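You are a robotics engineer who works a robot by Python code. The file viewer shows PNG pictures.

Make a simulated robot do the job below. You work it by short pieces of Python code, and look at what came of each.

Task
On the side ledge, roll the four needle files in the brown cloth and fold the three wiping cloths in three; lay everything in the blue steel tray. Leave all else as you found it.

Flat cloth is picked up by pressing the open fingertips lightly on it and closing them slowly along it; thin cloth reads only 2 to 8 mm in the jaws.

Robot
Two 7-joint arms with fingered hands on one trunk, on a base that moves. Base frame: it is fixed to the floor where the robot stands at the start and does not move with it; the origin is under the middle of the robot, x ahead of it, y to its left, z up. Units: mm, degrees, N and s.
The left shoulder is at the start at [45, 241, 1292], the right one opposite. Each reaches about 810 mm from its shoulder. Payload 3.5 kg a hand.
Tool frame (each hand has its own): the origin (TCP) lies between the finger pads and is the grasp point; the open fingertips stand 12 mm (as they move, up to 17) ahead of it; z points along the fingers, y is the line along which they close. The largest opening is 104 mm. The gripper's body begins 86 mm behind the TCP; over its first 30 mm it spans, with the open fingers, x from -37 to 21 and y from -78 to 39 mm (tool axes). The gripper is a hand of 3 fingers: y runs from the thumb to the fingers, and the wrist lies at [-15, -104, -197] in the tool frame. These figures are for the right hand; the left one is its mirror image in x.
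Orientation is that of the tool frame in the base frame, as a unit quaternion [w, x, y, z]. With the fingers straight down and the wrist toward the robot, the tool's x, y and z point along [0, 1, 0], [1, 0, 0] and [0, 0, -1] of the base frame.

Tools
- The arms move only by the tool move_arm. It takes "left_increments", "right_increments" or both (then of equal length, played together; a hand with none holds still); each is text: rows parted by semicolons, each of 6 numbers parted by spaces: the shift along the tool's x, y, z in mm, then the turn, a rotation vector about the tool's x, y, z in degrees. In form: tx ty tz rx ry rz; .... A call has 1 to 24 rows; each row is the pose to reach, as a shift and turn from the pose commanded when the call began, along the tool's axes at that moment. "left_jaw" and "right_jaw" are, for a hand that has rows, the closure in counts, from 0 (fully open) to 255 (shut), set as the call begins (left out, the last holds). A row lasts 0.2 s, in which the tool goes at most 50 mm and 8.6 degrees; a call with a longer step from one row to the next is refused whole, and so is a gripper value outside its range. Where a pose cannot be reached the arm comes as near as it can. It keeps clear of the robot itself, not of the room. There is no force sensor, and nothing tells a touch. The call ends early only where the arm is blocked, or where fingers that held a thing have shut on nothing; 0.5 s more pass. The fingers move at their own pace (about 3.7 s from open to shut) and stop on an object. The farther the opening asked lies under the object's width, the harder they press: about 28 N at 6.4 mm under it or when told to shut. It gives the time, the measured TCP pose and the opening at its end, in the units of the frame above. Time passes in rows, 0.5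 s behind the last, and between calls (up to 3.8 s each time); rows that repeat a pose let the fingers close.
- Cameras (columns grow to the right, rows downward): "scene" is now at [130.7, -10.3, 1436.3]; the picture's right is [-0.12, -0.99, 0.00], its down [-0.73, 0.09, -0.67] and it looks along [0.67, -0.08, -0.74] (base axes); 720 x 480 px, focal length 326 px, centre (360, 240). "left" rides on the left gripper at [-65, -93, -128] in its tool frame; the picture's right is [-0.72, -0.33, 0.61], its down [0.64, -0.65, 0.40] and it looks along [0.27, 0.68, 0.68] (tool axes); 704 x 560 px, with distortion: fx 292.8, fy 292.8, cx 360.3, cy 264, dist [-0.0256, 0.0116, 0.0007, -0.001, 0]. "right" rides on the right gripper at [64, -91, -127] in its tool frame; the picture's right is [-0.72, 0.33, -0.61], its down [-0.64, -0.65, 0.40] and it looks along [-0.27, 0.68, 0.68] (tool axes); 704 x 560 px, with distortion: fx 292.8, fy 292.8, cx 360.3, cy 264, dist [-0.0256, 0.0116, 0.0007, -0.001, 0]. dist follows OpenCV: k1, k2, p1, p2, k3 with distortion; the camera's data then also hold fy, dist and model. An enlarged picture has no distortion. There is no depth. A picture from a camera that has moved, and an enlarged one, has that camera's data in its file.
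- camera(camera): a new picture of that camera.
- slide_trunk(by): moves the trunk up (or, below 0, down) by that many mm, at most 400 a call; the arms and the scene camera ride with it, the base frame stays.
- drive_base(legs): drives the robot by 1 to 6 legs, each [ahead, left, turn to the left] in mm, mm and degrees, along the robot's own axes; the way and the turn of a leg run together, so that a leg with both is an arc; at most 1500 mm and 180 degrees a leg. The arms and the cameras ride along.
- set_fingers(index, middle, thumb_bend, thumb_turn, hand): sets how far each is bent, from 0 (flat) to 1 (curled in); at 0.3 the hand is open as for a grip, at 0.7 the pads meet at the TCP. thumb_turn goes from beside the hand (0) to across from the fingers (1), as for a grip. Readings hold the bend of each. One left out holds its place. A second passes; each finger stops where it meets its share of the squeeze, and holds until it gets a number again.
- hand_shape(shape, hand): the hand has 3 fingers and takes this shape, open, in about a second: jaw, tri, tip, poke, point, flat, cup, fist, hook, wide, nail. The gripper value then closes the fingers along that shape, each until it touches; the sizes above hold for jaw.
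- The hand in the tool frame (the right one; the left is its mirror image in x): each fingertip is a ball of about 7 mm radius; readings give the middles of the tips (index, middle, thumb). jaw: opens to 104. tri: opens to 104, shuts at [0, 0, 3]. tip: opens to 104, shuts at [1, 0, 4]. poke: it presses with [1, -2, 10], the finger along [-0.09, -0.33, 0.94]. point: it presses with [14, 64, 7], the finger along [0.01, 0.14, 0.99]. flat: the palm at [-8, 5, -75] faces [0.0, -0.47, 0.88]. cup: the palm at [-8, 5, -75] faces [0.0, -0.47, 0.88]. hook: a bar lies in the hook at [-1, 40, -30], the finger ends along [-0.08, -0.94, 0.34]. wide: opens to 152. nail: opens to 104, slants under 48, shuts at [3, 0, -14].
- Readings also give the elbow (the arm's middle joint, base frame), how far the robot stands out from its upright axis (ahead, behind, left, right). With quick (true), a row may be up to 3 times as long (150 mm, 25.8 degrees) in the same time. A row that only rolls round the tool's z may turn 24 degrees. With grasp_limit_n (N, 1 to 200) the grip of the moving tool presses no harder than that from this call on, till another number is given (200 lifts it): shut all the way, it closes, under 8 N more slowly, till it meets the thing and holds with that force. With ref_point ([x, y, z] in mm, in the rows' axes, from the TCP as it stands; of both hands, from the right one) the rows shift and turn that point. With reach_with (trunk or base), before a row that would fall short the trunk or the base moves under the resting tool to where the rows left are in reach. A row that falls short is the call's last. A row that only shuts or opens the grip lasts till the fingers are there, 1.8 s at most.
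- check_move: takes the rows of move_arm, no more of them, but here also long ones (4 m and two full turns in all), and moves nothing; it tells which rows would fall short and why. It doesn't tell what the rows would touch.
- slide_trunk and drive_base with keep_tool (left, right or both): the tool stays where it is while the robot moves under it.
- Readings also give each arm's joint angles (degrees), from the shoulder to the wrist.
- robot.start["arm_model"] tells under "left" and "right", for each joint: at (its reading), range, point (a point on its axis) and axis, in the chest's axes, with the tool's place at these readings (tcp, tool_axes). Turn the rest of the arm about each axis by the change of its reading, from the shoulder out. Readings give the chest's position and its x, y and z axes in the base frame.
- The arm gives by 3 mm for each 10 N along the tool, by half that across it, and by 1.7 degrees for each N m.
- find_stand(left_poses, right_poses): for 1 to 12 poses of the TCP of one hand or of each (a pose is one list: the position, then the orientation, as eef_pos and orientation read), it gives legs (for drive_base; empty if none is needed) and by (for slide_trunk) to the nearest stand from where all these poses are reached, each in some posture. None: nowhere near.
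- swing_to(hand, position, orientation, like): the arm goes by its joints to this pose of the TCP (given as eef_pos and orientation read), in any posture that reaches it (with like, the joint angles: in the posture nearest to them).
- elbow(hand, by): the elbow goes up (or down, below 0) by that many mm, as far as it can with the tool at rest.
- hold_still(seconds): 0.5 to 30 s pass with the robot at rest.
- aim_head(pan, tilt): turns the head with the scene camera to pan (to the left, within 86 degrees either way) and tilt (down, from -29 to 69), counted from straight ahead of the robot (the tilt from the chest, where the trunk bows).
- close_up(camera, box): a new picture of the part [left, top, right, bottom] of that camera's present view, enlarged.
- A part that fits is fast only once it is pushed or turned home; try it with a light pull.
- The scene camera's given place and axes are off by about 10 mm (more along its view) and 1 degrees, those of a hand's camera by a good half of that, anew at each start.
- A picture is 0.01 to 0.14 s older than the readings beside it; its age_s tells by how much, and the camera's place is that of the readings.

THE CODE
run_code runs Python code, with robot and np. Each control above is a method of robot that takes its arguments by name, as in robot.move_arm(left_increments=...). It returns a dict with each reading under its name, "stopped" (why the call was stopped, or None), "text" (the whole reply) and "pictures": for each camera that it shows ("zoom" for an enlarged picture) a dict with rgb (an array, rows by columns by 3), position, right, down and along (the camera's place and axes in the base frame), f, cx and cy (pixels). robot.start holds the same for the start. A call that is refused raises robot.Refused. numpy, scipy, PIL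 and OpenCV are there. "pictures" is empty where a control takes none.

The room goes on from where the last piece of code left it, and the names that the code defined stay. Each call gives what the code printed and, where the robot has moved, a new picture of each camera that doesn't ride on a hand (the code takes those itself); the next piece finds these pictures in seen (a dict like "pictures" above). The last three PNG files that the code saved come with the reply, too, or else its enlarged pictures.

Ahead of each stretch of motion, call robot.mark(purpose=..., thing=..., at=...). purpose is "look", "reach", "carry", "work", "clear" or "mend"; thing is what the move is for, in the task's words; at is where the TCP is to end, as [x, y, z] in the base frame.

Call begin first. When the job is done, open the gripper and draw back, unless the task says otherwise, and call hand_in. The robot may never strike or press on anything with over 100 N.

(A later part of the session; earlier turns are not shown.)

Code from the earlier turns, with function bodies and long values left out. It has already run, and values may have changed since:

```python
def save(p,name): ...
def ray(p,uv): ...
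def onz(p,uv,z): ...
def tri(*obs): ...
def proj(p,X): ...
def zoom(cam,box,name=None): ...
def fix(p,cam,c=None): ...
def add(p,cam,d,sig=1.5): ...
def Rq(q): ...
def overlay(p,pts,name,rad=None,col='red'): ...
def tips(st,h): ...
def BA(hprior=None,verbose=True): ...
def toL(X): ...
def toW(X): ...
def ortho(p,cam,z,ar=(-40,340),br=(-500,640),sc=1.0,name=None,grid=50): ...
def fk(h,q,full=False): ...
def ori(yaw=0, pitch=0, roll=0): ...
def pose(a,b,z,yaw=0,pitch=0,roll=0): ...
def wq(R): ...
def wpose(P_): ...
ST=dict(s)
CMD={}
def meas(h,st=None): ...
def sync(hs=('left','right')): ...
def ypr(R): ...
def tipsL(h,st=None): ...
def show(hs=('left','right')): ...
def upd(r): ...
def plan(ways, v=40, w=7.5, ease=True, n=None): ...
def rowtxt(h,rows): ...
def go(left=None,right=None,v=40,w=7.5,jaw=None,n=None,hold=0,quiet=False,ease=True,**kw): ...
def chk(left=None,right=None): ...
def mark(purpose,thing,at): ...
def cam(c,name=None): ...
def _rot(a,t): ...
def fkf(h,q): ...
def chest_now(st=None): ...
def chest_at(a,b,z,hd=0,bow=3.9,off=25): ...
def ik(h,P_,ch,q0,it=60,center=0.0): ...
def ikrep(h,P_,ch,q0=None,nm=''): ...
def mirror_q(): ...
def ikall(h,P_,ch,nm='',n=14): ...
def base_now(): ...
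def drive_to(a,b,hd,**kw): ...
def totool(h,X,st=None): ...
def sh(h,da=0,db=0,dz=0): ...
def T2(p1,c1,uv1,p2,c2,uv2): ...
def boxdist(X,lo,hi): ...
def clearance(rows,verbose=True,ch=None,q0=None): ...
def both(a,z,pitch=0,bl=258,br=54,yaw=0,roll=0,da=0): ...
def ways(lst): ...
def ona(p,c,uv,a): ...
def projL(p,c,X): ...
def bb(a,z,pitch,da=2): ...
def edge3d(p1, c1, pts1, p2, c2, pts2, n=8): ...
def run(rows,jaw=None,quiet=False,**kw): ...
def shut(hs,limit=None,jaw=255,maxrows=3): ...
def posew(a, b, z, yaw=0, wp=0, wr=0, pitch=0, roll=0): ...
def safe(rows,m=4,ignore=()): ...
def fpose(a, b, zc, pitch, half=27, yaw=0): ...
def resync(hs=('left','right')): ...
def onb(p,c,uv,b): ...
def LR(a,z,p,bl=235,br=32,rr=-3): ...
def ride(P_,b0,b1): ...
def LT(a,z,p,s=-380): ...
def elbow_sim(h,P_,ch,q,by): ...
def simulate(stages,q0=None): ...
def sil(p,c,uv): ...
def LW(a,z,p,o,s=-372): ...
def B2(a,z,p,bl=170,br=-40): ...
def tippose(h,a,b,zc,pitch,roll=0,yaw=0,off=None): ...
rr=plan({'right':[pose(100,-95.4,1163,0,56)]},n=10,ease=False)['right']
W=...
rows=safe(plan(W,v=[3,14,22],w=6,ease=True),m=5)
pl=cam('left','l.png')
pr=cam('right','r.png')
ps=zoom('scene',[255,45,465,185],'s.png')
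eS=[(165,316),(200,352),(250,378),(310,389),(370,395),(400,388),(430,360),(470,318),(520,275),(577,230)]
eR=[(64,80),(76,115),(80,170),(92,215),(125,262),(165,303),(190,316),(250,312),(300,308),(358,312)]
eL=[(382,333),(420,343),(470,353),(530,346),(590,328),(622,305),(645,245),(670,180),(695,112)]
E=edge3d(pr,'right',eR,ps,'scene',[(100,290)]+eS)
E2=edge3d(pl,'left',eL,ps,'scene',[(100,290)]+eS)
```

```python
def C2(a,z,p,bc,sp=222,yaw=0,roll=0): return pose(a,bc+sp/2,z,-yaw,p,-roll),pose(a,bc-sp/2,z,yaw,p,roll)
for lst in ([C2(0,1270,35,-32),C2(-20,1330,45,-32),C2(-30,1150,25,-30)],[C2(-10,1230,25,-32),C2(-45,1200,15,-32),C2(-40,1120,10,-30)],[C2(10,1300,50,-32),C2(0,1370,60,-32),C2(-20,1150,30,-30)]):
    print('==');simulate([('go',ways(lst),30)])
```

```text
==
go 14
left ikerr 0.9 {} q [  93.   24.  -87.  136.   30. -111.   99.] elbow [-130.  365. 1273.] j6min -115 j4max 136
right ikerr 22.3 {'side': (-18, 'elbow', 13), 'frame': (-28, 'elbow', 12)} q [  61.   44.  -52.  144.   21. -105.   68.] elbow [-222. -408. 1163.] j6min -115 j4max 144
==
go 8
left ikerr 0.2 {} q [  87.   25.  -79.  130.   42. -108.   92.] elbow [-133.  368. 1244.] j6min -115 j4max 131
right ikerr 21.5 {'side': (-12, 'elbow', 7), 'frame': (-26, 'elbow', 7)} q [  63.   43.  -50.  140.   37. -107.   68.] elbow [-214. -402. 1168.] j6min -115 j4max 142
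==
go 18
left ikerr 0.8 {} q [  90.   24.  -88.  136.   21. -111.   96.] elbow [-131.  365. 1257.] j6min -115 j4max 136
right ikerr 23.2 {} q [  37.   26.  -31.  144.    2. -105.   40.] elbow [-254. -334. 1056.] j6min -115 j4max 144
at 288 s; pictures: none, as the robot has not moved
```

```python
for lst in ([C2(40,1290,52,-30),C2(30,1350,62,-20),C2(5,1310,55,45),C2(-10,1180,35,72),C2(-25,1060,20,75)],
            [C2(35,1290,52,-30),C2(10,1320,58,10),C2(-15,1260,48,60),C2(-20,1160,32,75),C2(-25,1060,20,75)]):
    print('==');simulate([('go',ways([x]),30) for x in lst])
```

```text
==
go 5
left ikerr 0.0 {} q [  99.   25.  -83.  130.    9. -105.   86.] elbow [-133.  371. 1303.] j6min -105 j4max 130
right ikerr 0.0 {} q [ 48.  17. -24. 140.  -5. -92.  29.] elbow [-201. -292. 1085.] j6min -102 j4max 140
go 4
left ikerr 0.0 {} q [ 104.   27.  -82.  132.    4. -106.   84.] elbow [-140.  380. 1327.] j6min -106 j4max 132
right ikerr 0.0 {} q [ 54.  16. -26. 141. -10. -90.  28.] elbow [-182. -282. 1106.] j6min -92 j4max 141
go 4
left ikerr 4.0 {} q [ 100.   41.  -79.  144.   11. -104.   85.] elbow [-173.  446. 1307.] j6min -106 j4max 144
right ikerr 0.0 {} q [  55.    6.  -39.  140.  -21. -102.   30.] elbow [-175. -227. 1103.] j6min -102 j4max 141
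go 6
left ikerr 22.4 {} q [ 89.  49. -83. 144.  18. -99.  88.] elbow [-198.  477. 1260.] j6min -104 j4max 144
right ikerr 0.0 {} q [  43.    4.  -45.  137.  -21. -108.   34.] elbow [-218. -215. 1053.] j6min -108 j4max 141
go 6
left ikerr 19.6 {} q [ 78.  50. -90. 141.  17. -92.  91.] elbow [-208.  480. 1217.] j6min -99 j4max 144
right ikerr 0.0 {} q [  30.    8.  -46.  132.  -17. -103.   39.] elbow [-274. -233. 1013.] j6min -108 j4max 137
==
go 5
left ikerr 0.0 {} q [  99.   25.  -83.  131.    9. -107.   86.] elbow [-133.  370. 1304.] j6min -107 j4max 131
right ikerr 0.0 {} q [ 48.  17. -24. 141.  -5. -93.  29.] elbow [-202. -292. 1085.] j6min -102 j4max 141
go 3
left ikerr 0.0 {} q [ 102.   33.  -82.  140.    7. -108.   85.] elbow [-151.  408. 1314.] j6min -108 j4max 140
right ikerr 0.0 {} q [ 53.  12. -33. 143. -16. -98.  29.] elbow [-183. -259. 1097.] j6min -98 j4max 143
go 4
left ikerr 41.1 {} q [  96.   45.  -80.  144.   14. -106.   87.] elbow [-184.  462. 1288.] j6min -108 j4max 144
right ikerr 0.0 {} q [  50.    4.  -44.  142.  -24. -108.   31.] elbow [-190. -216. 1082.] j6min -108 j4max 143
go 5
left ikerr 41.8 {} q [ 87.  50. -84. 144.  19. -99.  89.] elbow [-202.  481. 1253.] j6min -106 j4max 144
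right ikerr 0.0 {} q [  41.    4.  -46.  138.  -21. -110.   35.] elbow [-227. -214. 1045.] j6min -110 j4max 142
go 5
left ikerr 25.1 {} q [ 78.  50. -90. 141.  17. -92.  91.] elbow [-209.  480. 1217.] j6min -98 j4max 144
right ikerr 0.0 {} q [  30.    8.  -46.  132.  -17. -103.   39.] elbow [-274. -233. 1014.] j6min -109 j4max 137
at 288 s; pictures: none, as the robot has not moved
```

```python
simulate([('go',ways([C2(42,1280,50,-24),C2(36,1340,60,-22)]),25),('drive',(-508,74,0)),
 ('go',ways([C2(-10,1330,56,40),C2(-15,1200,38,70),C2(-28,1060,20,76)]),30),
 ('go',ways([C2(-25,960,20,76),C2(50,900,20,76),C2(185,870,20,76)]),30),
 ('go',ways([C2(150,910,30,76),C2(60,845,50,76),C2(-15,827,50,76)]),30),
 ('go',ways([C2(-20,900,20,76),C2(70,850,-20,76)]),30)])
```

```text
go 7
left ikerr 0.0 {} q [ 103.   27.  -82.  131.    5. -105.   84.] elbow [-139.  379. 1322.] j6min -105 j4max 131
right ikerr 0.0 {} q [ 53.  16. -25. 140.  -8. -90.  28.] elbow [-184. -284. 1104.] j6min -101 j4max 140
drive (-508, 74, 0) {'left': array([  -7.,  138., 1340.]), 'right': array([  -5.,  -84., 1340.])}
left ikerr 0.0 {} q [ 103.   27.  -82.  131.    5. -105.   84.] elbow [-184.  426. 1322.] j6min -105 j4max 131
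right ikerr 0.0 {} q [ 53.  16. -25. 140.  -8. -90.  28.] elbow [-223. -237. 1104.] j6min -90 j4max 140
go 11
left ikerr 0.0 {} q [ 79.  39. -89. 130.  19. -91.  89.] elbow [-218.  481. 1211.] j6min -104 j4max 136
right ikerr 0.0 {} q [ 30.  13. -36. 129.  -9. -97.  36.] elbow [-311. -218. 1019.] j6min -101 j4max 140
go 13
left ikerr 0.0 {} q [ 69.  10. -97.  45.  11. -35.  88.] elbow [-191.  338. 1144.] j6min -90 j4max 129
right ikerr 0.0 {} q [ 49.   1. -38.  45. -12. -35.  47.] elbow [-233. -155. 1078.] j6min -94 j4max 128
go 10
left ikerr 0.0 {'ledge': (38, 'knuckle', 8)} q [  43.   24. -105.   82.  -53.  -80.  124.] elbow [-288.  413. 1050.] j6min -80 j4max 82
right ikerr 0.0 {'ledge': (38, 'knuckle', 8), 'tray': (39, 'palm', 5)} q [  3.  10. -38.  81. -98. -38. 112.] elbow [-444. -203.  976.] j6min -42 j4max 81
go 11
left ikerr 0.0 {'ledge': (37, 'knuckle', 10)} q [ 70.  11. -86.  48.  60. -61.  43.] elbow [-186.  345. 1156.] j6min -79 j4max 111
right ikerr 0.0 {'ledge': (37, 'knuckle', 10), 'tray': (38, 'knuckle', 10)} q [ 51.  -4. -23.  47.   8. -76.  20.] elbow [-227. -136. 1088.] j6min -83 j4max 111
at 288 s; pictures: none, as the robot has not moved
```

```python
mark('carry','white wiping cloth, from the shelf to the side ledge',[-28,76,1060])
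W=ways([C2(42,1280,50,-24,214),C2(36,1340,60,-22,220)])
run(safe(plan(W,v=22,w=6)))
print(ST['left_fingertips'],ST['right_fingertips'])
pl=cam('left','l.png');pr=cam('right','r.png')
```

```text
left ikerr 0.0 {} q [ 103.   27.  -82.  131.    5. -105.   84.] elbow [-138.  378. 1322.] j6min -105 j4max 131
right ikerr 0.0 {} q [ 53.  16. -26. 140.  -9. -90.  28.] elbow [-184. -284. 1104.] j6min -101 j4max 140
left tcp [  36.2   88.4 1340. ] ypr [ 0.1 59.8  0. ] err [ 0.2  0.4 -0. ] w 0.0 elbow [-138.6  377.4 1326. ] q [103.7, 26.8, -82.4, 130.9, 6.0, -105.1, 84.6]
right tcp [  35.6 -131.3 1339.8] ypr [-0.1 60.   0.1] err [-0.4  0.7 -0.2] w 0.0 elbow [-183.2 -284.5 1104. ] q [53.7, 15.9, -25.9, 139.8, -8.6, -90.6, 28.9]
[[-5.9, -0.9, 2.8], [10.7, 0.9, 5.0], [3.2, -6.1, 2.9]] [[6.4, 0.7, 3.2], [-13.1, 0.9, 3.8], [-3.5, -2.9, 2.6]]
at 290 s; pictures: scene, l.png, r.png
```

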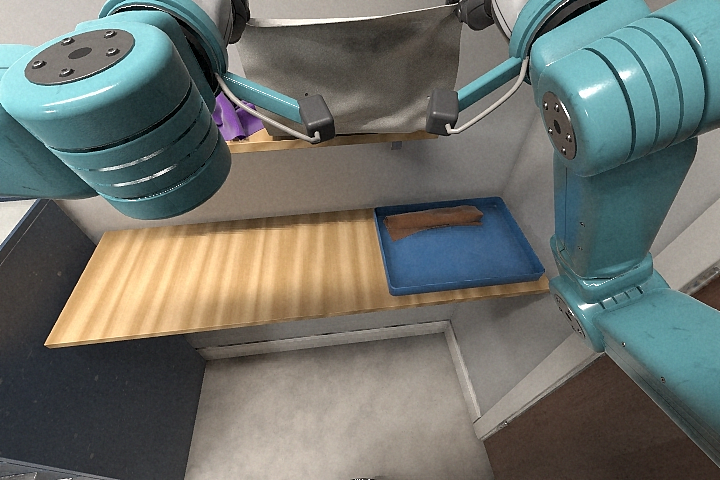

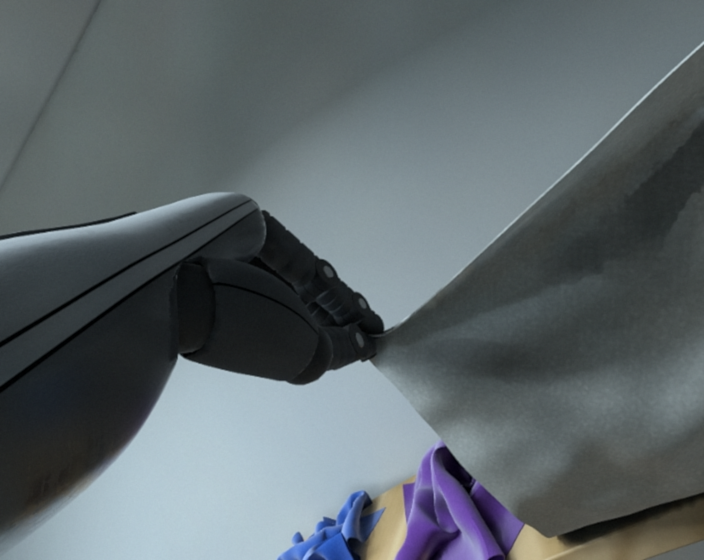

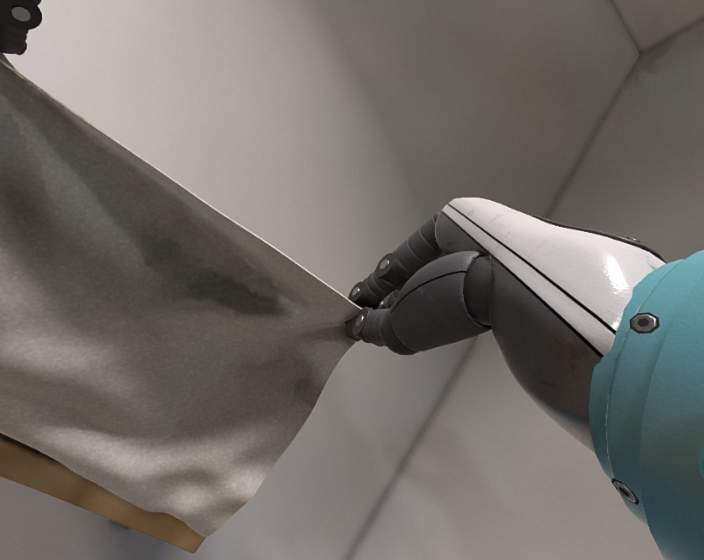

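```python
drive_to(-511,76,0.3)
sp=np.linalg.norm(CMD['left'][0]-CMD['right'][0]);print(sp)
W=ways([C2(-10,1325,55,42,222),C2(-15,1200,38,70,224),C2(-26,1100,22,76,224)])
run(safe(plan(W,v=26,w=6)))
print(ST['left_fingertips'],ST['right_fingertips'])
pl=cam('left','l.png');pr=cam('right','r.png')
```

```text
base [-511.6   72.6    0.3]
left tcp [  -9.1  141.5 1340.1] ypr [ 1.  59.8  0. ] err [0. 0. 0.] w 0.0 elbow [-188.5  428.  1326. ] q [103.7, 26.8, -82.4, 130.9, 6.0, -105.1, 84.6]
right tcp [  -6.5  -78.  1339.7] ypr [ 0.7 60.   0.2] err [0. 0. 0.] w 0.0 elbow [-223.8 -234.4 1104. ] q [53.7, 15.9, -25.9, 139.9, -8.6, -90.6, 28.9]
219.4952391283237
left ikerr 0.0 {} q [ 84.  38. -86. 131.  23. -93.  88.] elbow [-216.  482. 1232.] j6min -104 j4max 135
right ikerr 0.0 {} q [  35.   12.  -34.  131.   -7. -102.   34.] elbow [-289. -210. 1033.] j6min -102 j4max 140
left tcp [ -26.1  187.5 1099.5] ypr [ 0.1 21.8 -0.1] err [-0.1 -0.5 -0.5] w 0.0 elbow [-216.6  482.2 1233. ] q [84.1, 38.3, -86.5, 130.9, 23.1, -93.1, 88.4]
right tcp [ -26.   -35.7 1099. ] ypr [ 0.1 22.1 -0. ] err [-0.   0.3 -1. ] w 0.0 elbow [-290.6 -210.  1032. ] q [35.1, 11.9, -34.2, 131.5, -7.1, -101.6, 34.1]
[[-7.4, -0.5, 2.9], [11.8, 1.7, 5.3], [3.3, -5.5, 2.4]] [[7.0, 1.6, 3.8], [-13.6, 1.8, 4.4], [-2.6, -2.9, 1.9]]
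at 295 s; pictures: scene, l.png, r.png
```

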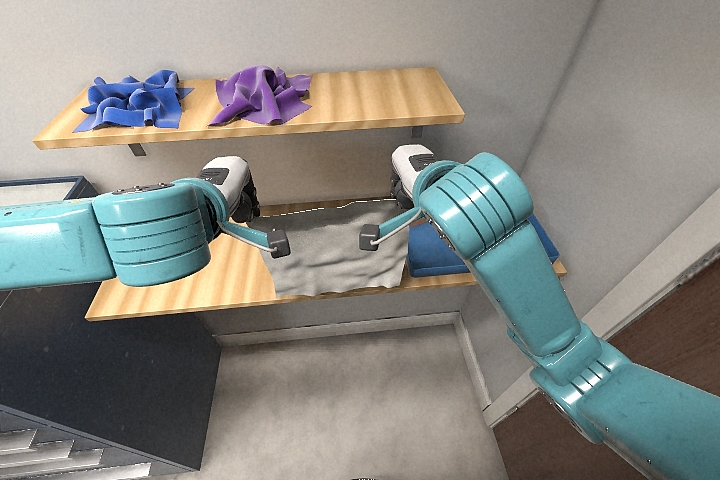

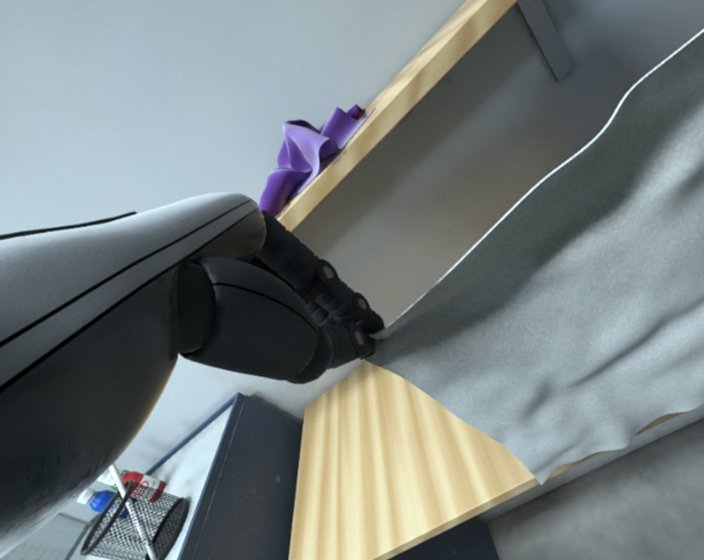

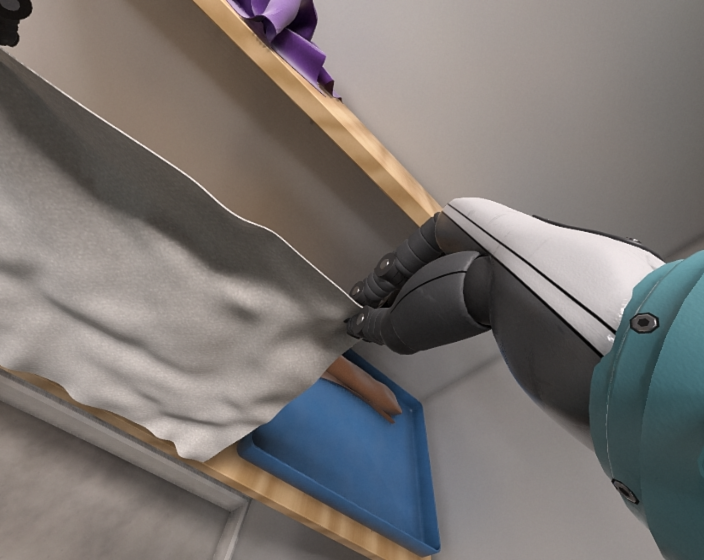

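```python
ps=zoom('scene',[240,190,430,317],'s.png');pl=cam('left');pr=cam('right')
zl=zoom('left',[480,380,704,558],'l.png');zr=zoom('right',[80,340,300,515],'r.png')
```

```text
at 295 s; pictures: s.png, l.png, r.png
```

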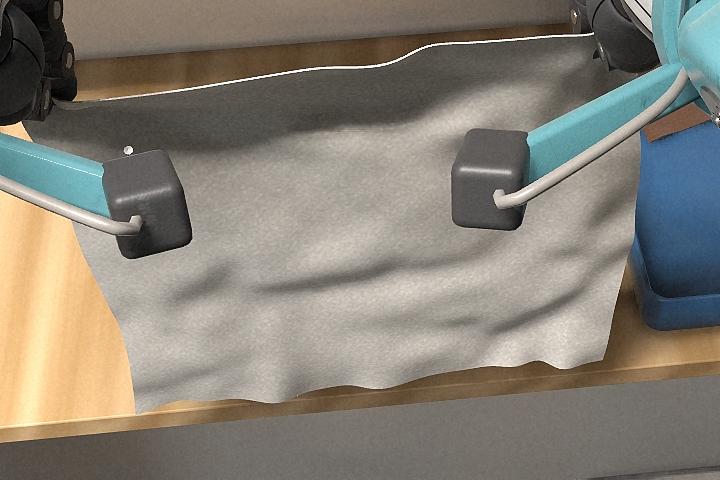

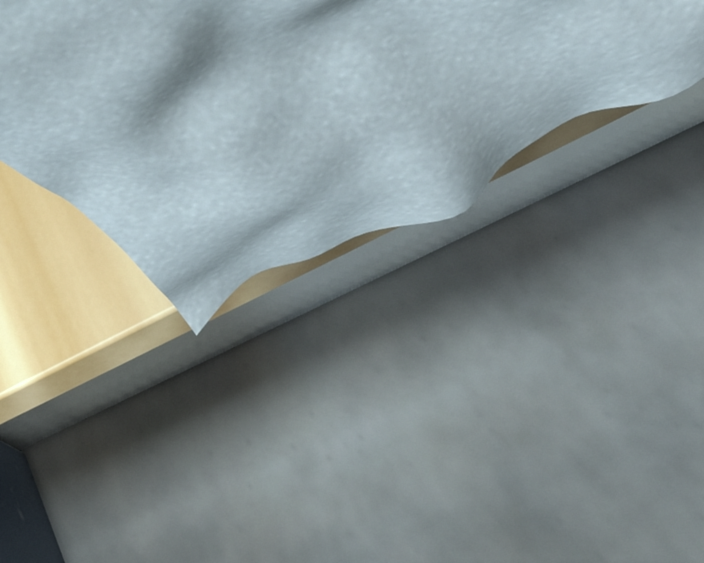

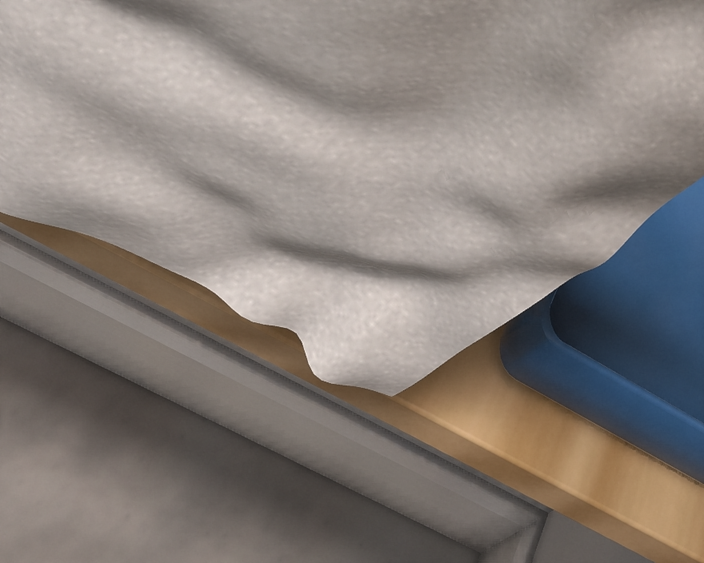

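```python
print(T2(zl,'left',(197,334),ps,'scene',(136,414)),T2(zr,'right',(393,396),ps,'scene',(603,360)))
print([toL(onz(fix(ps,'scene'),uv,821)).round(1) for uv in [(10,428),(700,361)]],toL(onz(fix(zl,'left'),(90,352),821)),toL(onz(fix(zr,'right'),(560,482),821)))
print('top',ona(ps,'scene',(300,69),-30),ona(ps,'scene',(500,41),-30),ona(ps,'scene',(25,122),-30))
print('tray corner',toL(onz(fix(ps,'scene'),(650,328),822)),toL(onz(fix(zr,'right'),(505,370),822)))
```

```text
(array([-23.7, 200. , 853.5]), np.float64(0.1454398760552116)) (array([-17.7, -55. , 854.8]), np.float64(0.48768744702047884))
[array([ -4.7, 277.9, 821. ]), array([  -3.3, -117.4,  821. ])] [ -3.2 241.8 821. ] [  -1.5 -133.4  821. ]
top [ -30.    87.5 1100.5] [ -30.     9.5 1107.1] [ -30.   196.8 1083.6]
tray corner [ 22.1 -93.  822. ] [ 20.7 -97.1 822. ]
at 295 s; pictures: none, as the robot has not moved
```

```python
mark('work','white wiping cloth: lay it flat on the side ledge',[172,78,874])
W=ways([C2(-24,1005,18,78,222),C2(30,928,15,78,222),C2(110,886,15,78,222),C2(172,874,18,78,222)])
run(safe(plan(W,v=[30,26,22,16],w=6)))
print(ST['left_fingertips'],ST['right_fingertips'])
ps=zoom('scene',[240,200,430,327],'s.png');pl=cam('left','l.png');pr=cam('right','r.png')
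```

```text
left ikerr 0.0 {} q [ 69.  12. -96.  50.  14. -38.  84.] elbow [-195.  353. 1147.] j6min -92 j4max 130
right ikerr 0.0 {} q [ 47.   2. -36.  51.  -9. -40.  43.] elbow [-242. -159. 1070.] j6min -99 j4max 130
left tcp [171.9 188.7 874.7] ypr [ 0.1 17.8 -0.2] err [-0.1 -0.3  0.7] w 0.0 elbow [-195.4  352.9 1144. ] q [68.7, 12.2, -93.6, 50.6, 14.0, -38.4, 82.6]
right tcp [171.2 -32.8 873.6] ypr [-0.  17.7  0.2] err [-0.8  0.2 -0.4] w 0.0 elbow [-239.4 -164.  1072. ] q [47.7, 3.5, -39.2, 51.4, -7.0, -40.5, 44.7]
[[-7.0, -0.4, 3.3], [9.5, 2.4, 6.6], [3.3, -5.5, 2.4]] [[7.0, 1.6, 3.8], [-13.2, 2.2, 5.5], [-2.6, -2.9, 1.9]]
at 299 s; pictures: scene, s.png, l.png, r.png
```

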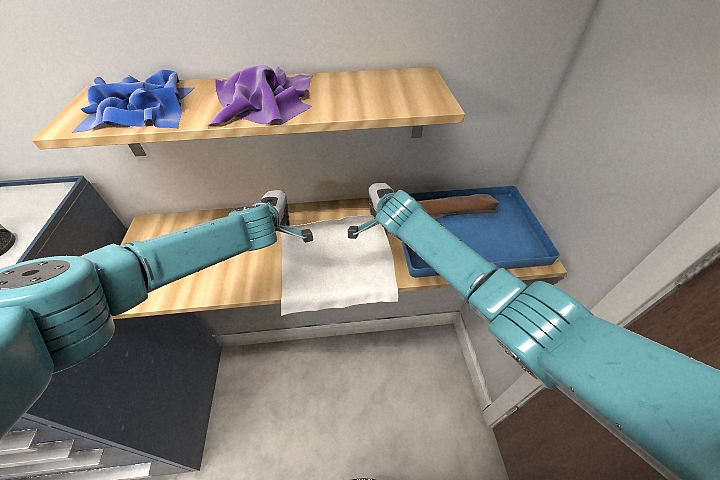

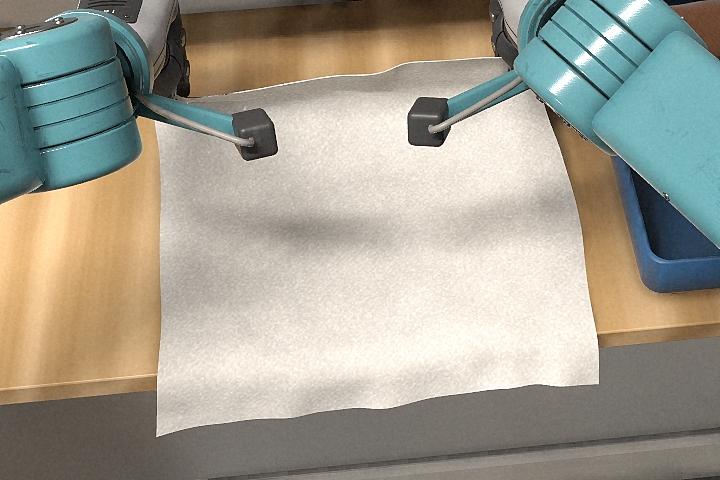

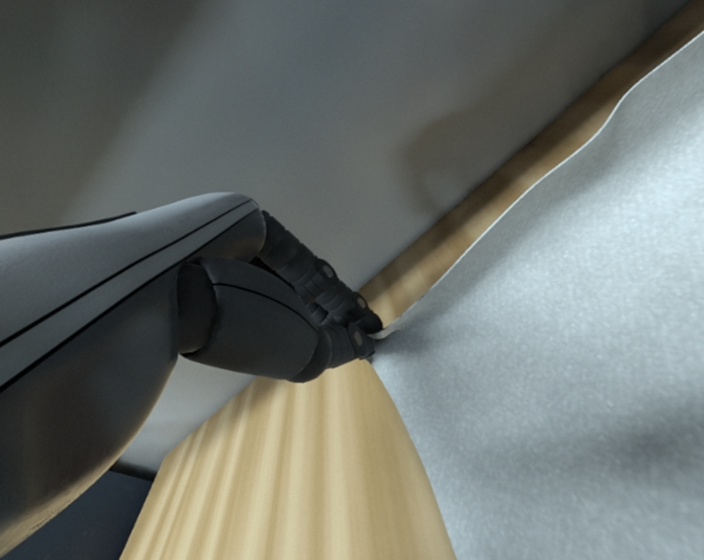

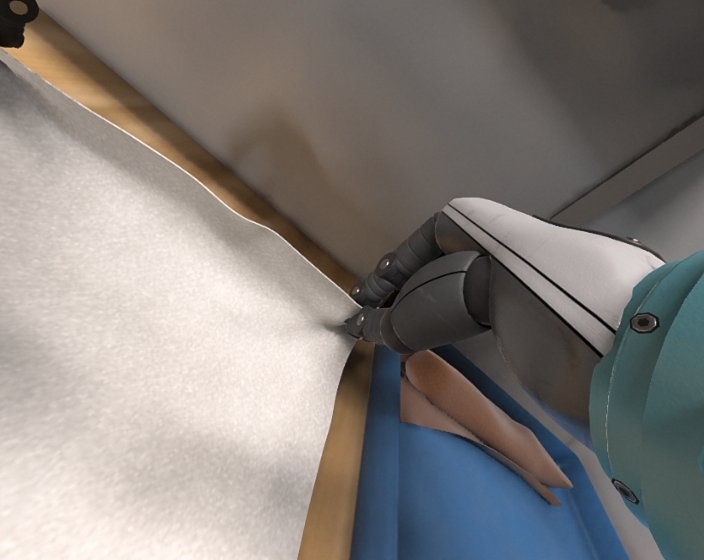

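```python
fs=fix(ps,'scene')
eL=toL(onz(fs,(158,378),822));eR=toL(onz(fs,(596,335),822));print(eL,eR)
print(onb(ps,'scene',(156,436),eL[1]),onb(ps,'scene',(598,384),eR[1]))
for z in (822,810,800,790): print(z,[toL(onz(fs,uv,z)).round(0) for uv in [(156,436),(370,408),(598,384)]])
ortho(ps,'scene',822,(-70,240),(-110,270),2.0,'o.png',20)
```

```text
[ -6.6 195.1 822. ] [ -5.4 -55.6 822. ]
[-40.9 195.1 818.1] [-23.  -55.6 796.8]
822 [array([-43., 194., 822.]), array([-39.,  77., 822.]), array([-37., -51., 822.])]
810 [array([-36., 197., 810.]), array([-32.,  77., 810.]), array([-30., -53., 810.])]
800 [array([-31., 199., 800.]), array([-26.,  78., 800.]), array([-25., -55., 800.])]
790 [array([-25., 201., 790.]), array([-20.,  78., 790.]), array([-19., -57., 790.])]
at 299 s; pictures: o.png
```

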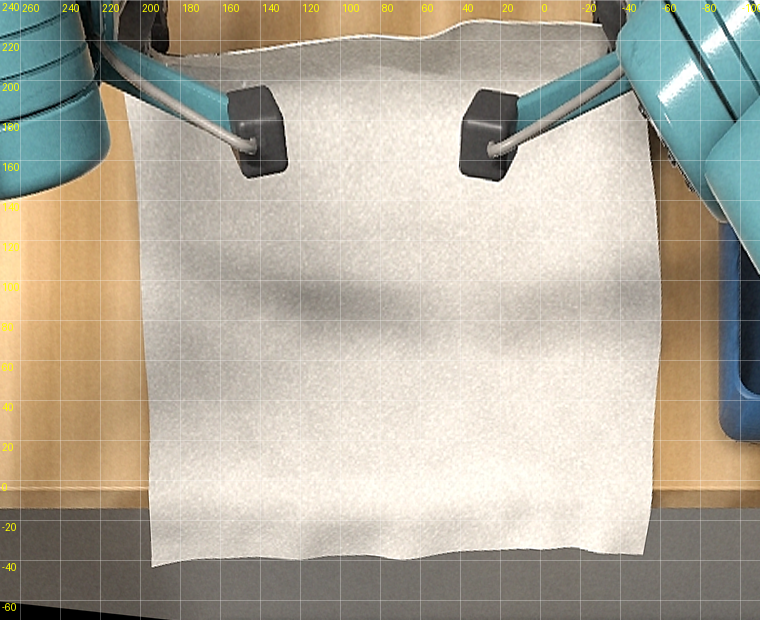

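```python
mark('work','white wiping cloth: fold the first third',[74,78,840])
W=ways([C2(182,874,18,78,222),C2(166,887,22,78,222),C2(135,885,32,78,222),C2(103,866,43,78,222),C2(76,841,50,78,222)])
run(safe(plan(W,v=[8,13,16,16,13],w=5)))
print(tipsL('left'),tipsL('right'))
ps=zoom('scene',[240,200,430,327],'s.png');pl=cam('left','l.png');pr=cam('right');ortho(ps,'scene',826,(-70,200),(-110,270),2.0,'o.png',20)
```

```text
left ikerr 0.0 {'ledge': (36, 'palm', 10)} q [ 48.  19. -97.  66. -52. -65. 127.] elbow [-265.  387. 1060.] j6min -65 j4max 72
right ikerr 0.0 {'ledge': (36, 'palm', 10), 'tray': (31, 'palm', 10)} q [ 19.   6. -37.  66. -94. -34. 114.] elbow [-366. -181.  990.] j6min -41 j4max 73
left tcp [ 75.8 189.2 840.7] ypr [-0.3 50.   0.2] err [-0.2  0.2 -0.3] w 0.0 elbow [-264.9  387.1 1061. ] q [48.2, 18.7, -97.7, 65.9, -51.4, -65.4, 127.3]
right tcp [ 74.8 -32.9 841. ] ypr [ 0.1 50.2  0. ] err [-1.2  0.1 -0. ] w 0.0 elbow [-358.5 -191.6  993. ] q [20.7, 9.0, -43.2, 66.3, -89.4, -37.8, 114.1]
[[ 76.5 182.1 838. ]
 [ 82.3 200.2 839.9]
 [ 74.1 192.5 835. ]] [[ 78.8 -25.8 839.8]
 [ 78.9 -45.7 839. ]
 [ 74.4 -35.5 837.6]]
at 302 s; pictures: scene, s.png, l.png, o.png
```

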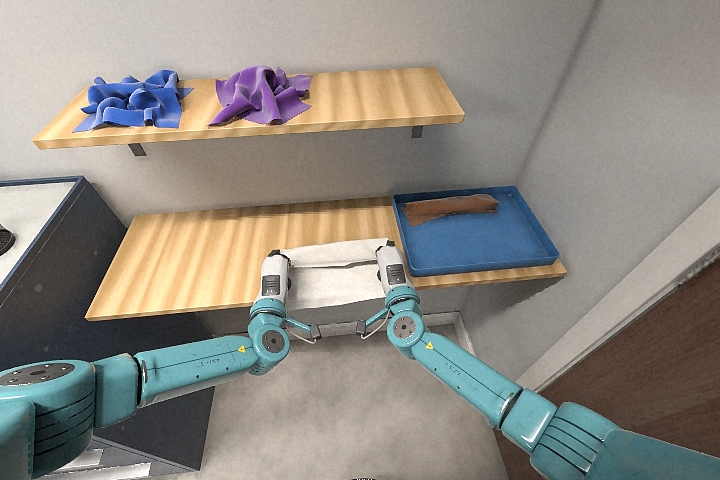

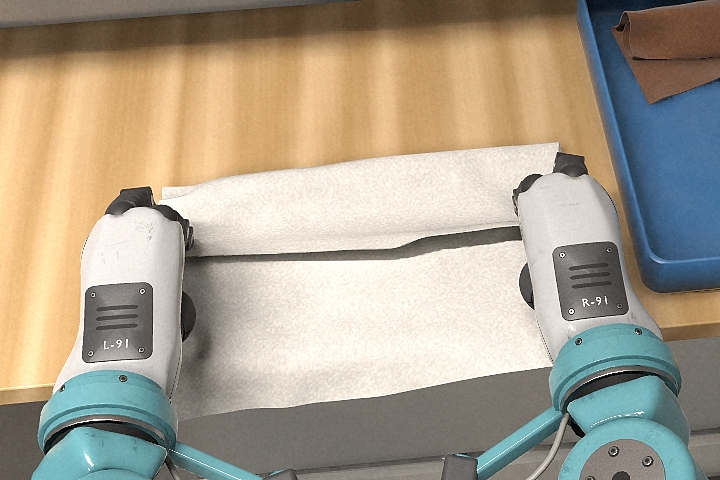

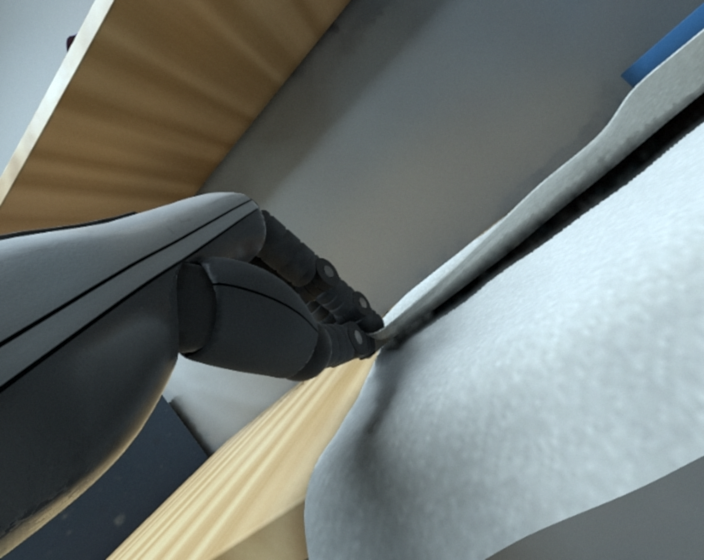

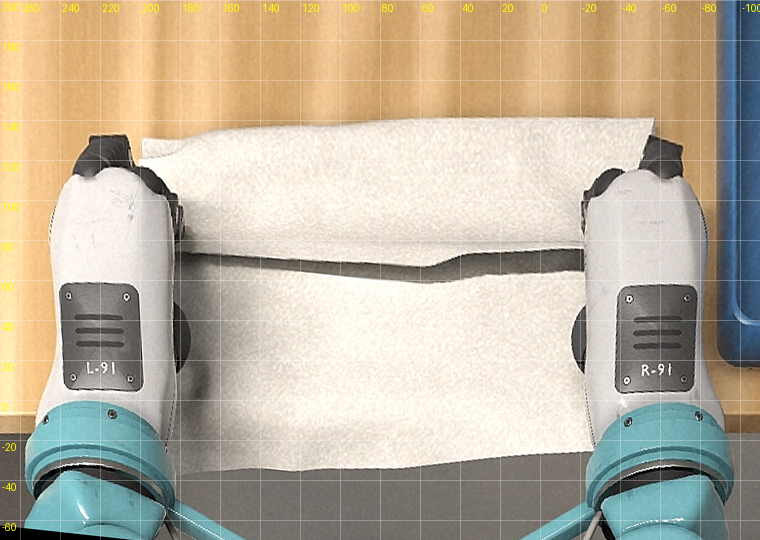

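```python
ps=zoom('scene',[265,235,325,275],'s.png');zl=zoom('left',[330,270,460,374],'l.png');pr=cam('right','r.png')
```

```text
at 302 s; pictures: s.png, l.png, r.png
```

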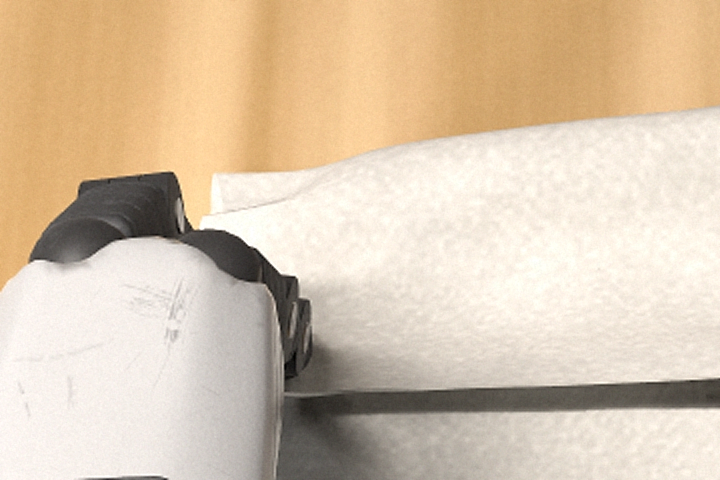

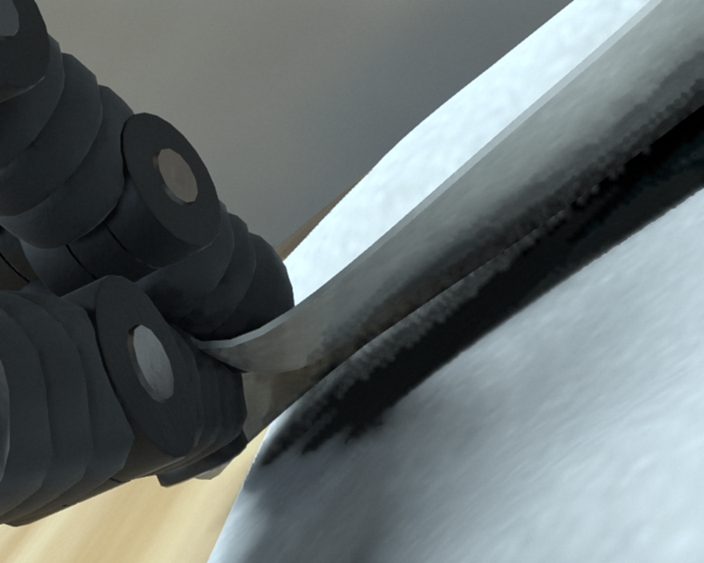

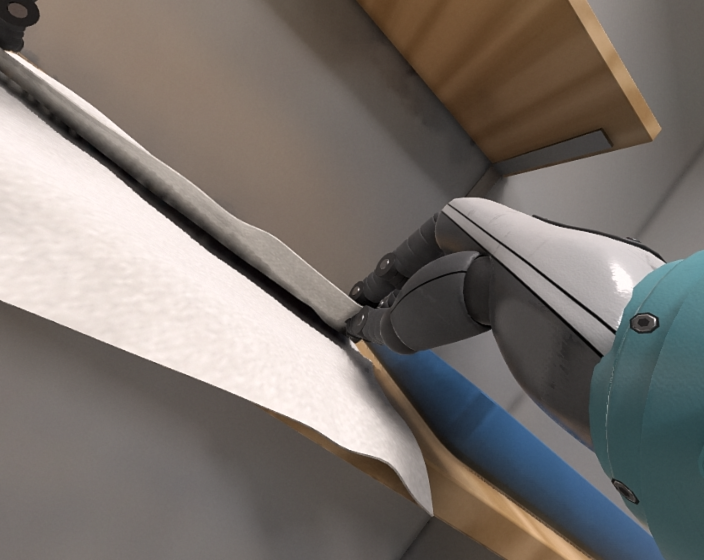

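```python
go(pose(62,190,841,0,50),pose(74,-33,841,0,50),v=6)
ps=zoom('scene',[250,225,420,338],'s.png');ortho(ps,'scene',826,(-70,200),(-110,270),2.0,'o.png',20)
```

```text
left tcp [ 62.1 189.9 840.6] ypr [-0.1 50.  -0. ] err [ 0.1 -0.1 -0.4] w 0.0 elbow [-267.   393.9 1062. ] q [48.1, 20.1, -99.3, 69.4, -50.7, -68.0, 126.6]
right tcp [ 74.1 -32.4 840.9] ypr [ 0.1 50.1 -0.1] err [ 0.1  0.6 -0.1] w 0.0 elbow [-359.5 -191.8  994. ] q [20.6, 9.0, -43.2, 66.3, -89.3, -37.8, 113.9]
at 303 s; pictures: scene, s.png, o.png
```

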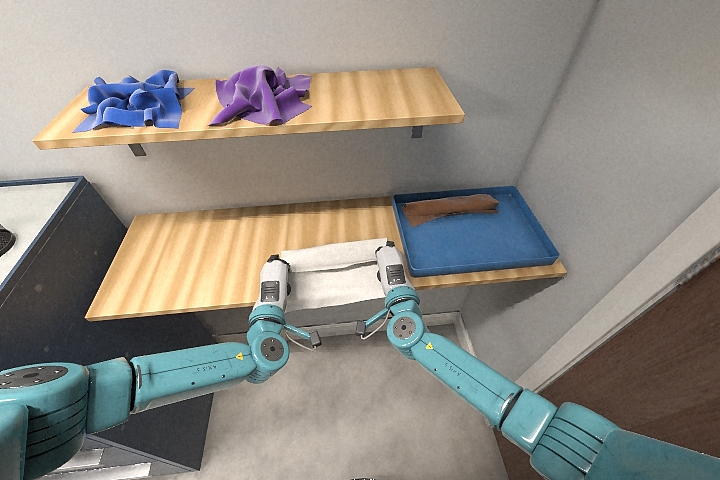

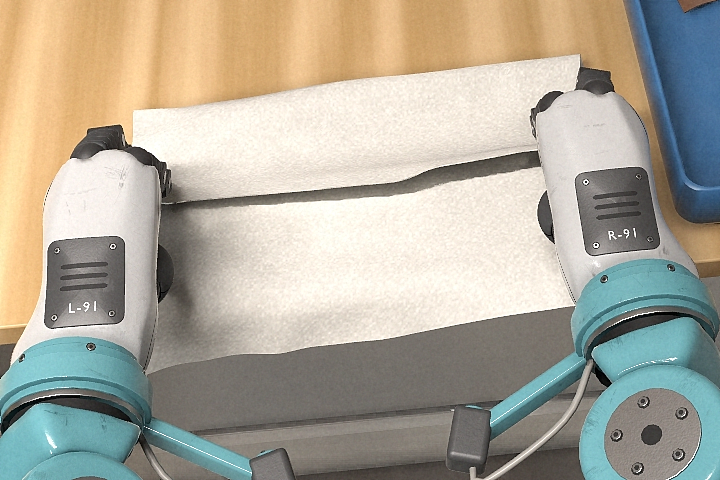

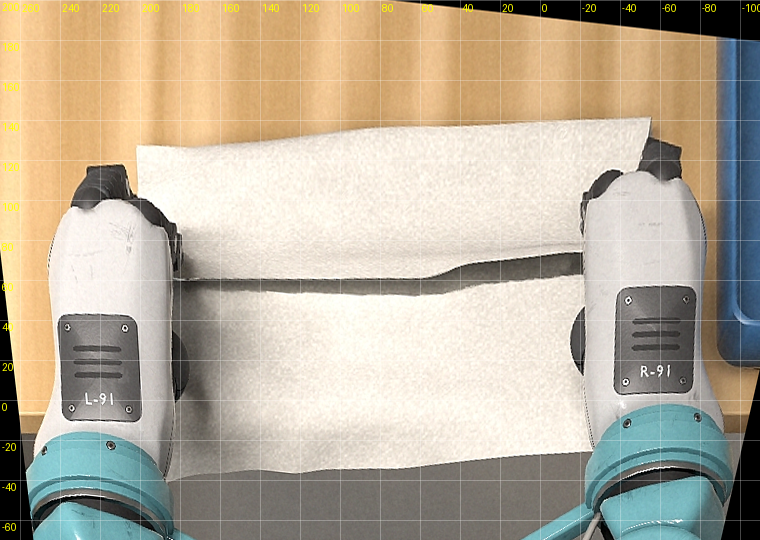

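```python
mark('reach','white wiping cloth, free edge over the front of the ledge',[-50,75,815])
W={'left':[pose(63,191,848,0,50),pose(58,194,853,0,50),pose(20,192,862,0,54),pose(-42,184,850,0,62),pose(-56,180,816,0,68)],
   'right':[pose(75,-34,848,0,50),pose(70,-37,853,0,50),pose(32,-38,862,0,54),pose(-32,-38,850,0,62),pose(-46,-38,816,0,68)]}
rows=safe(plan(W,v=[2.4,4,16,26,18],w=6,ease=False),m=2)
run(rows,jaw={'left':158,'right':158})
ps=zoom('scene',[250,225,420,338],'s.png');pl=cam('left','l.png');pr=cam('right','r.png')
```

```text
left ikerr 0.0 {'ledge': (41, 'palm', 0)} q [  33.   14. -106.   59.  -72.  -93.  137.] elbow [-328.  363. 1011.] j6min -93 j4max 81
right ikerr 0.0 {'ledge': (39, 'palm', 0), 'tray': (32, 'palm', 0)} q [  10.   11.  -55.   59. -116.  -68.  140.] elbow [-415. -201.  980.] j6min -68 j4max 80
left tcp [-55.9 180.6 816.5] ypr [ 0.4 68.  -0.2] err [0.1 0.6 0.5] w 40.3 elbow [-329.   364.5 1011. ] q [33.2, 14.2, -105.7, 59.5, -72.4, -93.4, 137.2]
right tcp [-47.  -37.5 816.5] ypr [ 0.8 68.1 -0.6] err [-1.   0.5  0.5] w 40.3 elbow [-414.4 -202.8  980. ] q [10.5, 11.7, -55.8, 59.3, -115.7, -67.9, 140.0]
at 306 s; pictures: scene, s.png, l.png, r.png
```

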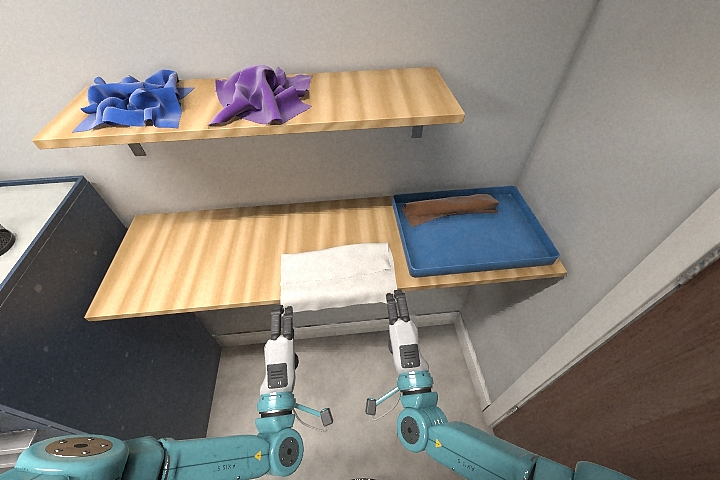

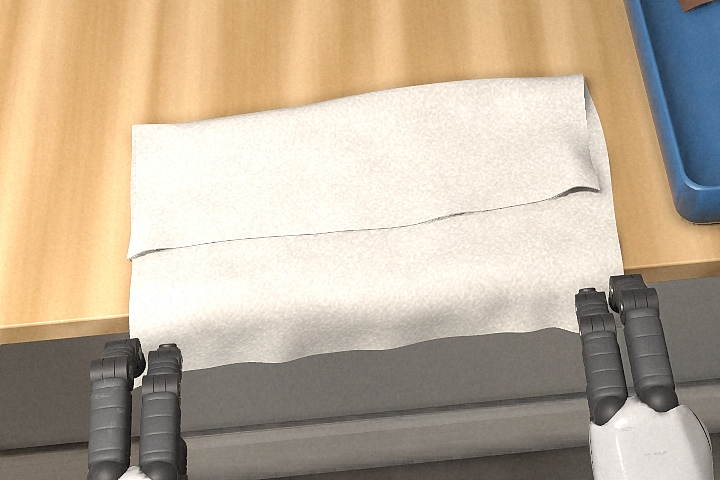

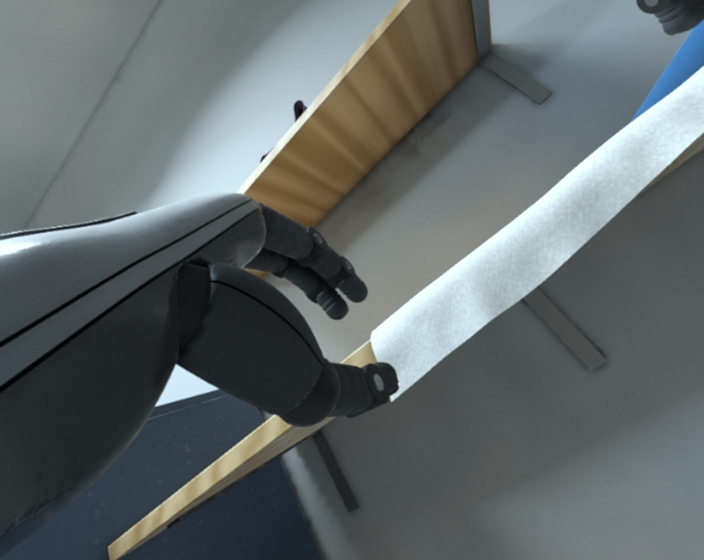

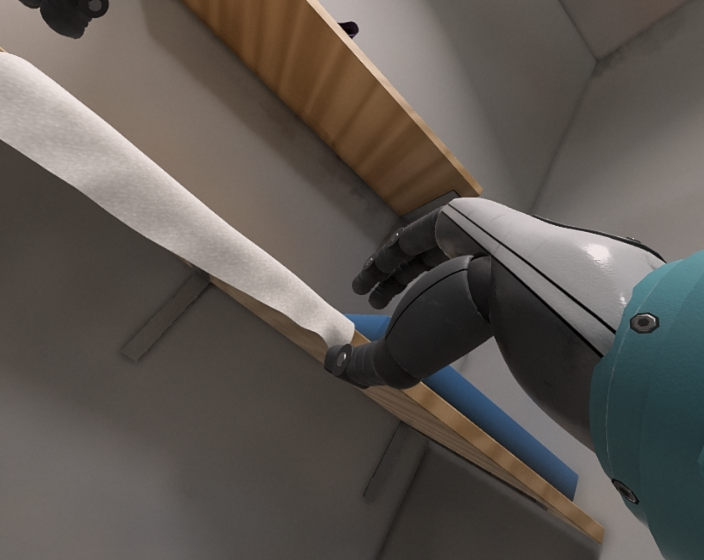

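```python
ortho(ps,'scene',825,(-70,200),(-110,270),2.0,'o.png',20)
eS=[(134,389),(185,371),(250,363),(280,363),(310,355),(385,348),(420,340),(480,335),(520,333),(555,327),(578,331)]
print(edge3d(pl,'left',[(392,401),(420,378),(460,345),(500,316),(540,285),(590,238)],ps,'scene',eS).round(1))
print(edge3d(pr,'right',[(80,190),(150,238),(200,266),(250,298),(290,316),(320,337)],ps,'scene',eS).round(1))
fs=fix(ps,'scene')
for n,uv in dict(foldL=(132,125),foldM=(400,86),foldR=(583,75),HL=(128,259),HM=(380,228),HR=(599,190),edgeL=(129,318),edgeR=(622,265)).items(): print(n,toL(onz(fs,uv,826 if n[0]!='e' else 821)).round(1))
```

```text
[[-21.9 202.5 778.1   0.1]
 [-16.5 180.7 779.7   0.2]
 [-15.6 148.8 782.    0. ]
 [-16.2 120.3 782.3   0.1]
 [-15.1  93.8 783.4   0.3]
 [-16.   60.  787.8   0. ]]
[[-17.5 122.8 783.8   0. ]
 [-16.1  83.3 785.2   0.2]
 [-15.9  54.  789.2   0.1]
 [-17.5  19.4 791.5   0. ]
 [-21.1  -7.2 797.1   0.1]
 [-24.3 -30.2 797.6   0.6]]
foldL [116.2 201.8 826. ]
foldM [128.2  50.6 826. ]
foldR [124.8 -54.7 826. ]
HL [ 26.8 199.1 826. ]
HM [ 31.8  68.2 826. ]
HR [ 43.5 -50.2 826. ]
edgeL [ -5.5 197.7 821. ]
edgeR [ -1.5 -55.  821. ]
at 306 s; pictures: o.png
```

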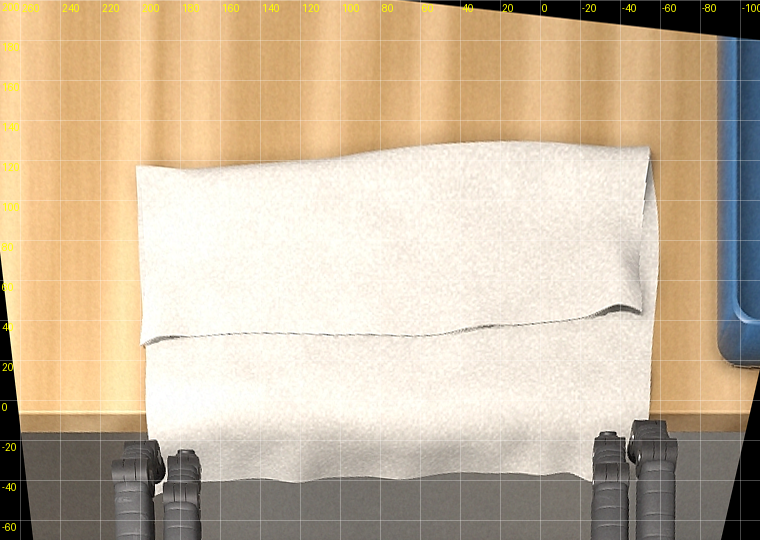

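```python
mark('reach','white wiping cloth, free edge',[-15,72,822])
oL=[2.3,36,4.4];oR=[-1.8,36,4.4]
def TP(h,a,b,z,p): return tippose(h,a,b,z,p,off=oL if h=='left' else oR)
W={'left':[TP('left',-36,182,834,68),TP('left',-8,182,835,68),TP('left',4,182,827.3,68),TP('left',26,182,827.3,68)],
   'right':[TP('right',-28,-40,834,68),TP('right',-4,-40,835,68),TP('right',8,-40,827.3,68),TP('right',20,-40,827.3,68)]}
rows=safe(plan(W,v=[6,12,7,8],w=6,ease=False),m=2)
run(rows,jaw={'left':113,'right':113})
print(tipsL('left'),tipsL('right'))
ps=zoom('scene',[250,225,420,338],'s.png');pl=cam('left','l.png');pr=cam('right','r.png')
```

```text
left ikerr 0.0 {'ledge': (3, 'knuckle', 9)} q [  34.    1. -104.   29.  -71.  -83.  153.] elbow [-321.  294. 1011.] j6min -93 j4max 56
right ikerr 0.0 {'ledge': (7, 'knuckle', 9)} q [  21.    3.  -57.   35. -117.  -71.  152.] elbow [-361. -155.  991.] j6min -71 j4max 55
left tcp [  8.7 179.8 796.2] ypr [ 0.  68.2 -0.2] err [0.2 0.1 0.6] w 56.6 elbow [-321.7  294.7 1011. ] q [34.2, 1.2, -103.4, 28.8, -71.9, -83.1, 153.3]
right tcp [  1.6 -38.2 795.6] ypr [ 0.8 68.  -0.7] err [-0.8  0.   0. ] w 57.1 elbow [-362.  -157.8  991.1] q [21.0, 3.3, -57.5, 35.4, -116.6, -70.5, 151.8]
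[[ 26.4 173.3 827.9]
 [ 25.8 191.  828.2]
 [ -2.3 179.9 760.9]] [[ 18.4 -32.  827.2]
 [ 18.7 -48.7 827.7]
 [ -9.2 -37.8 760.5]]
at 309 s; pictures: scene, s.png, l.png, r.png
```

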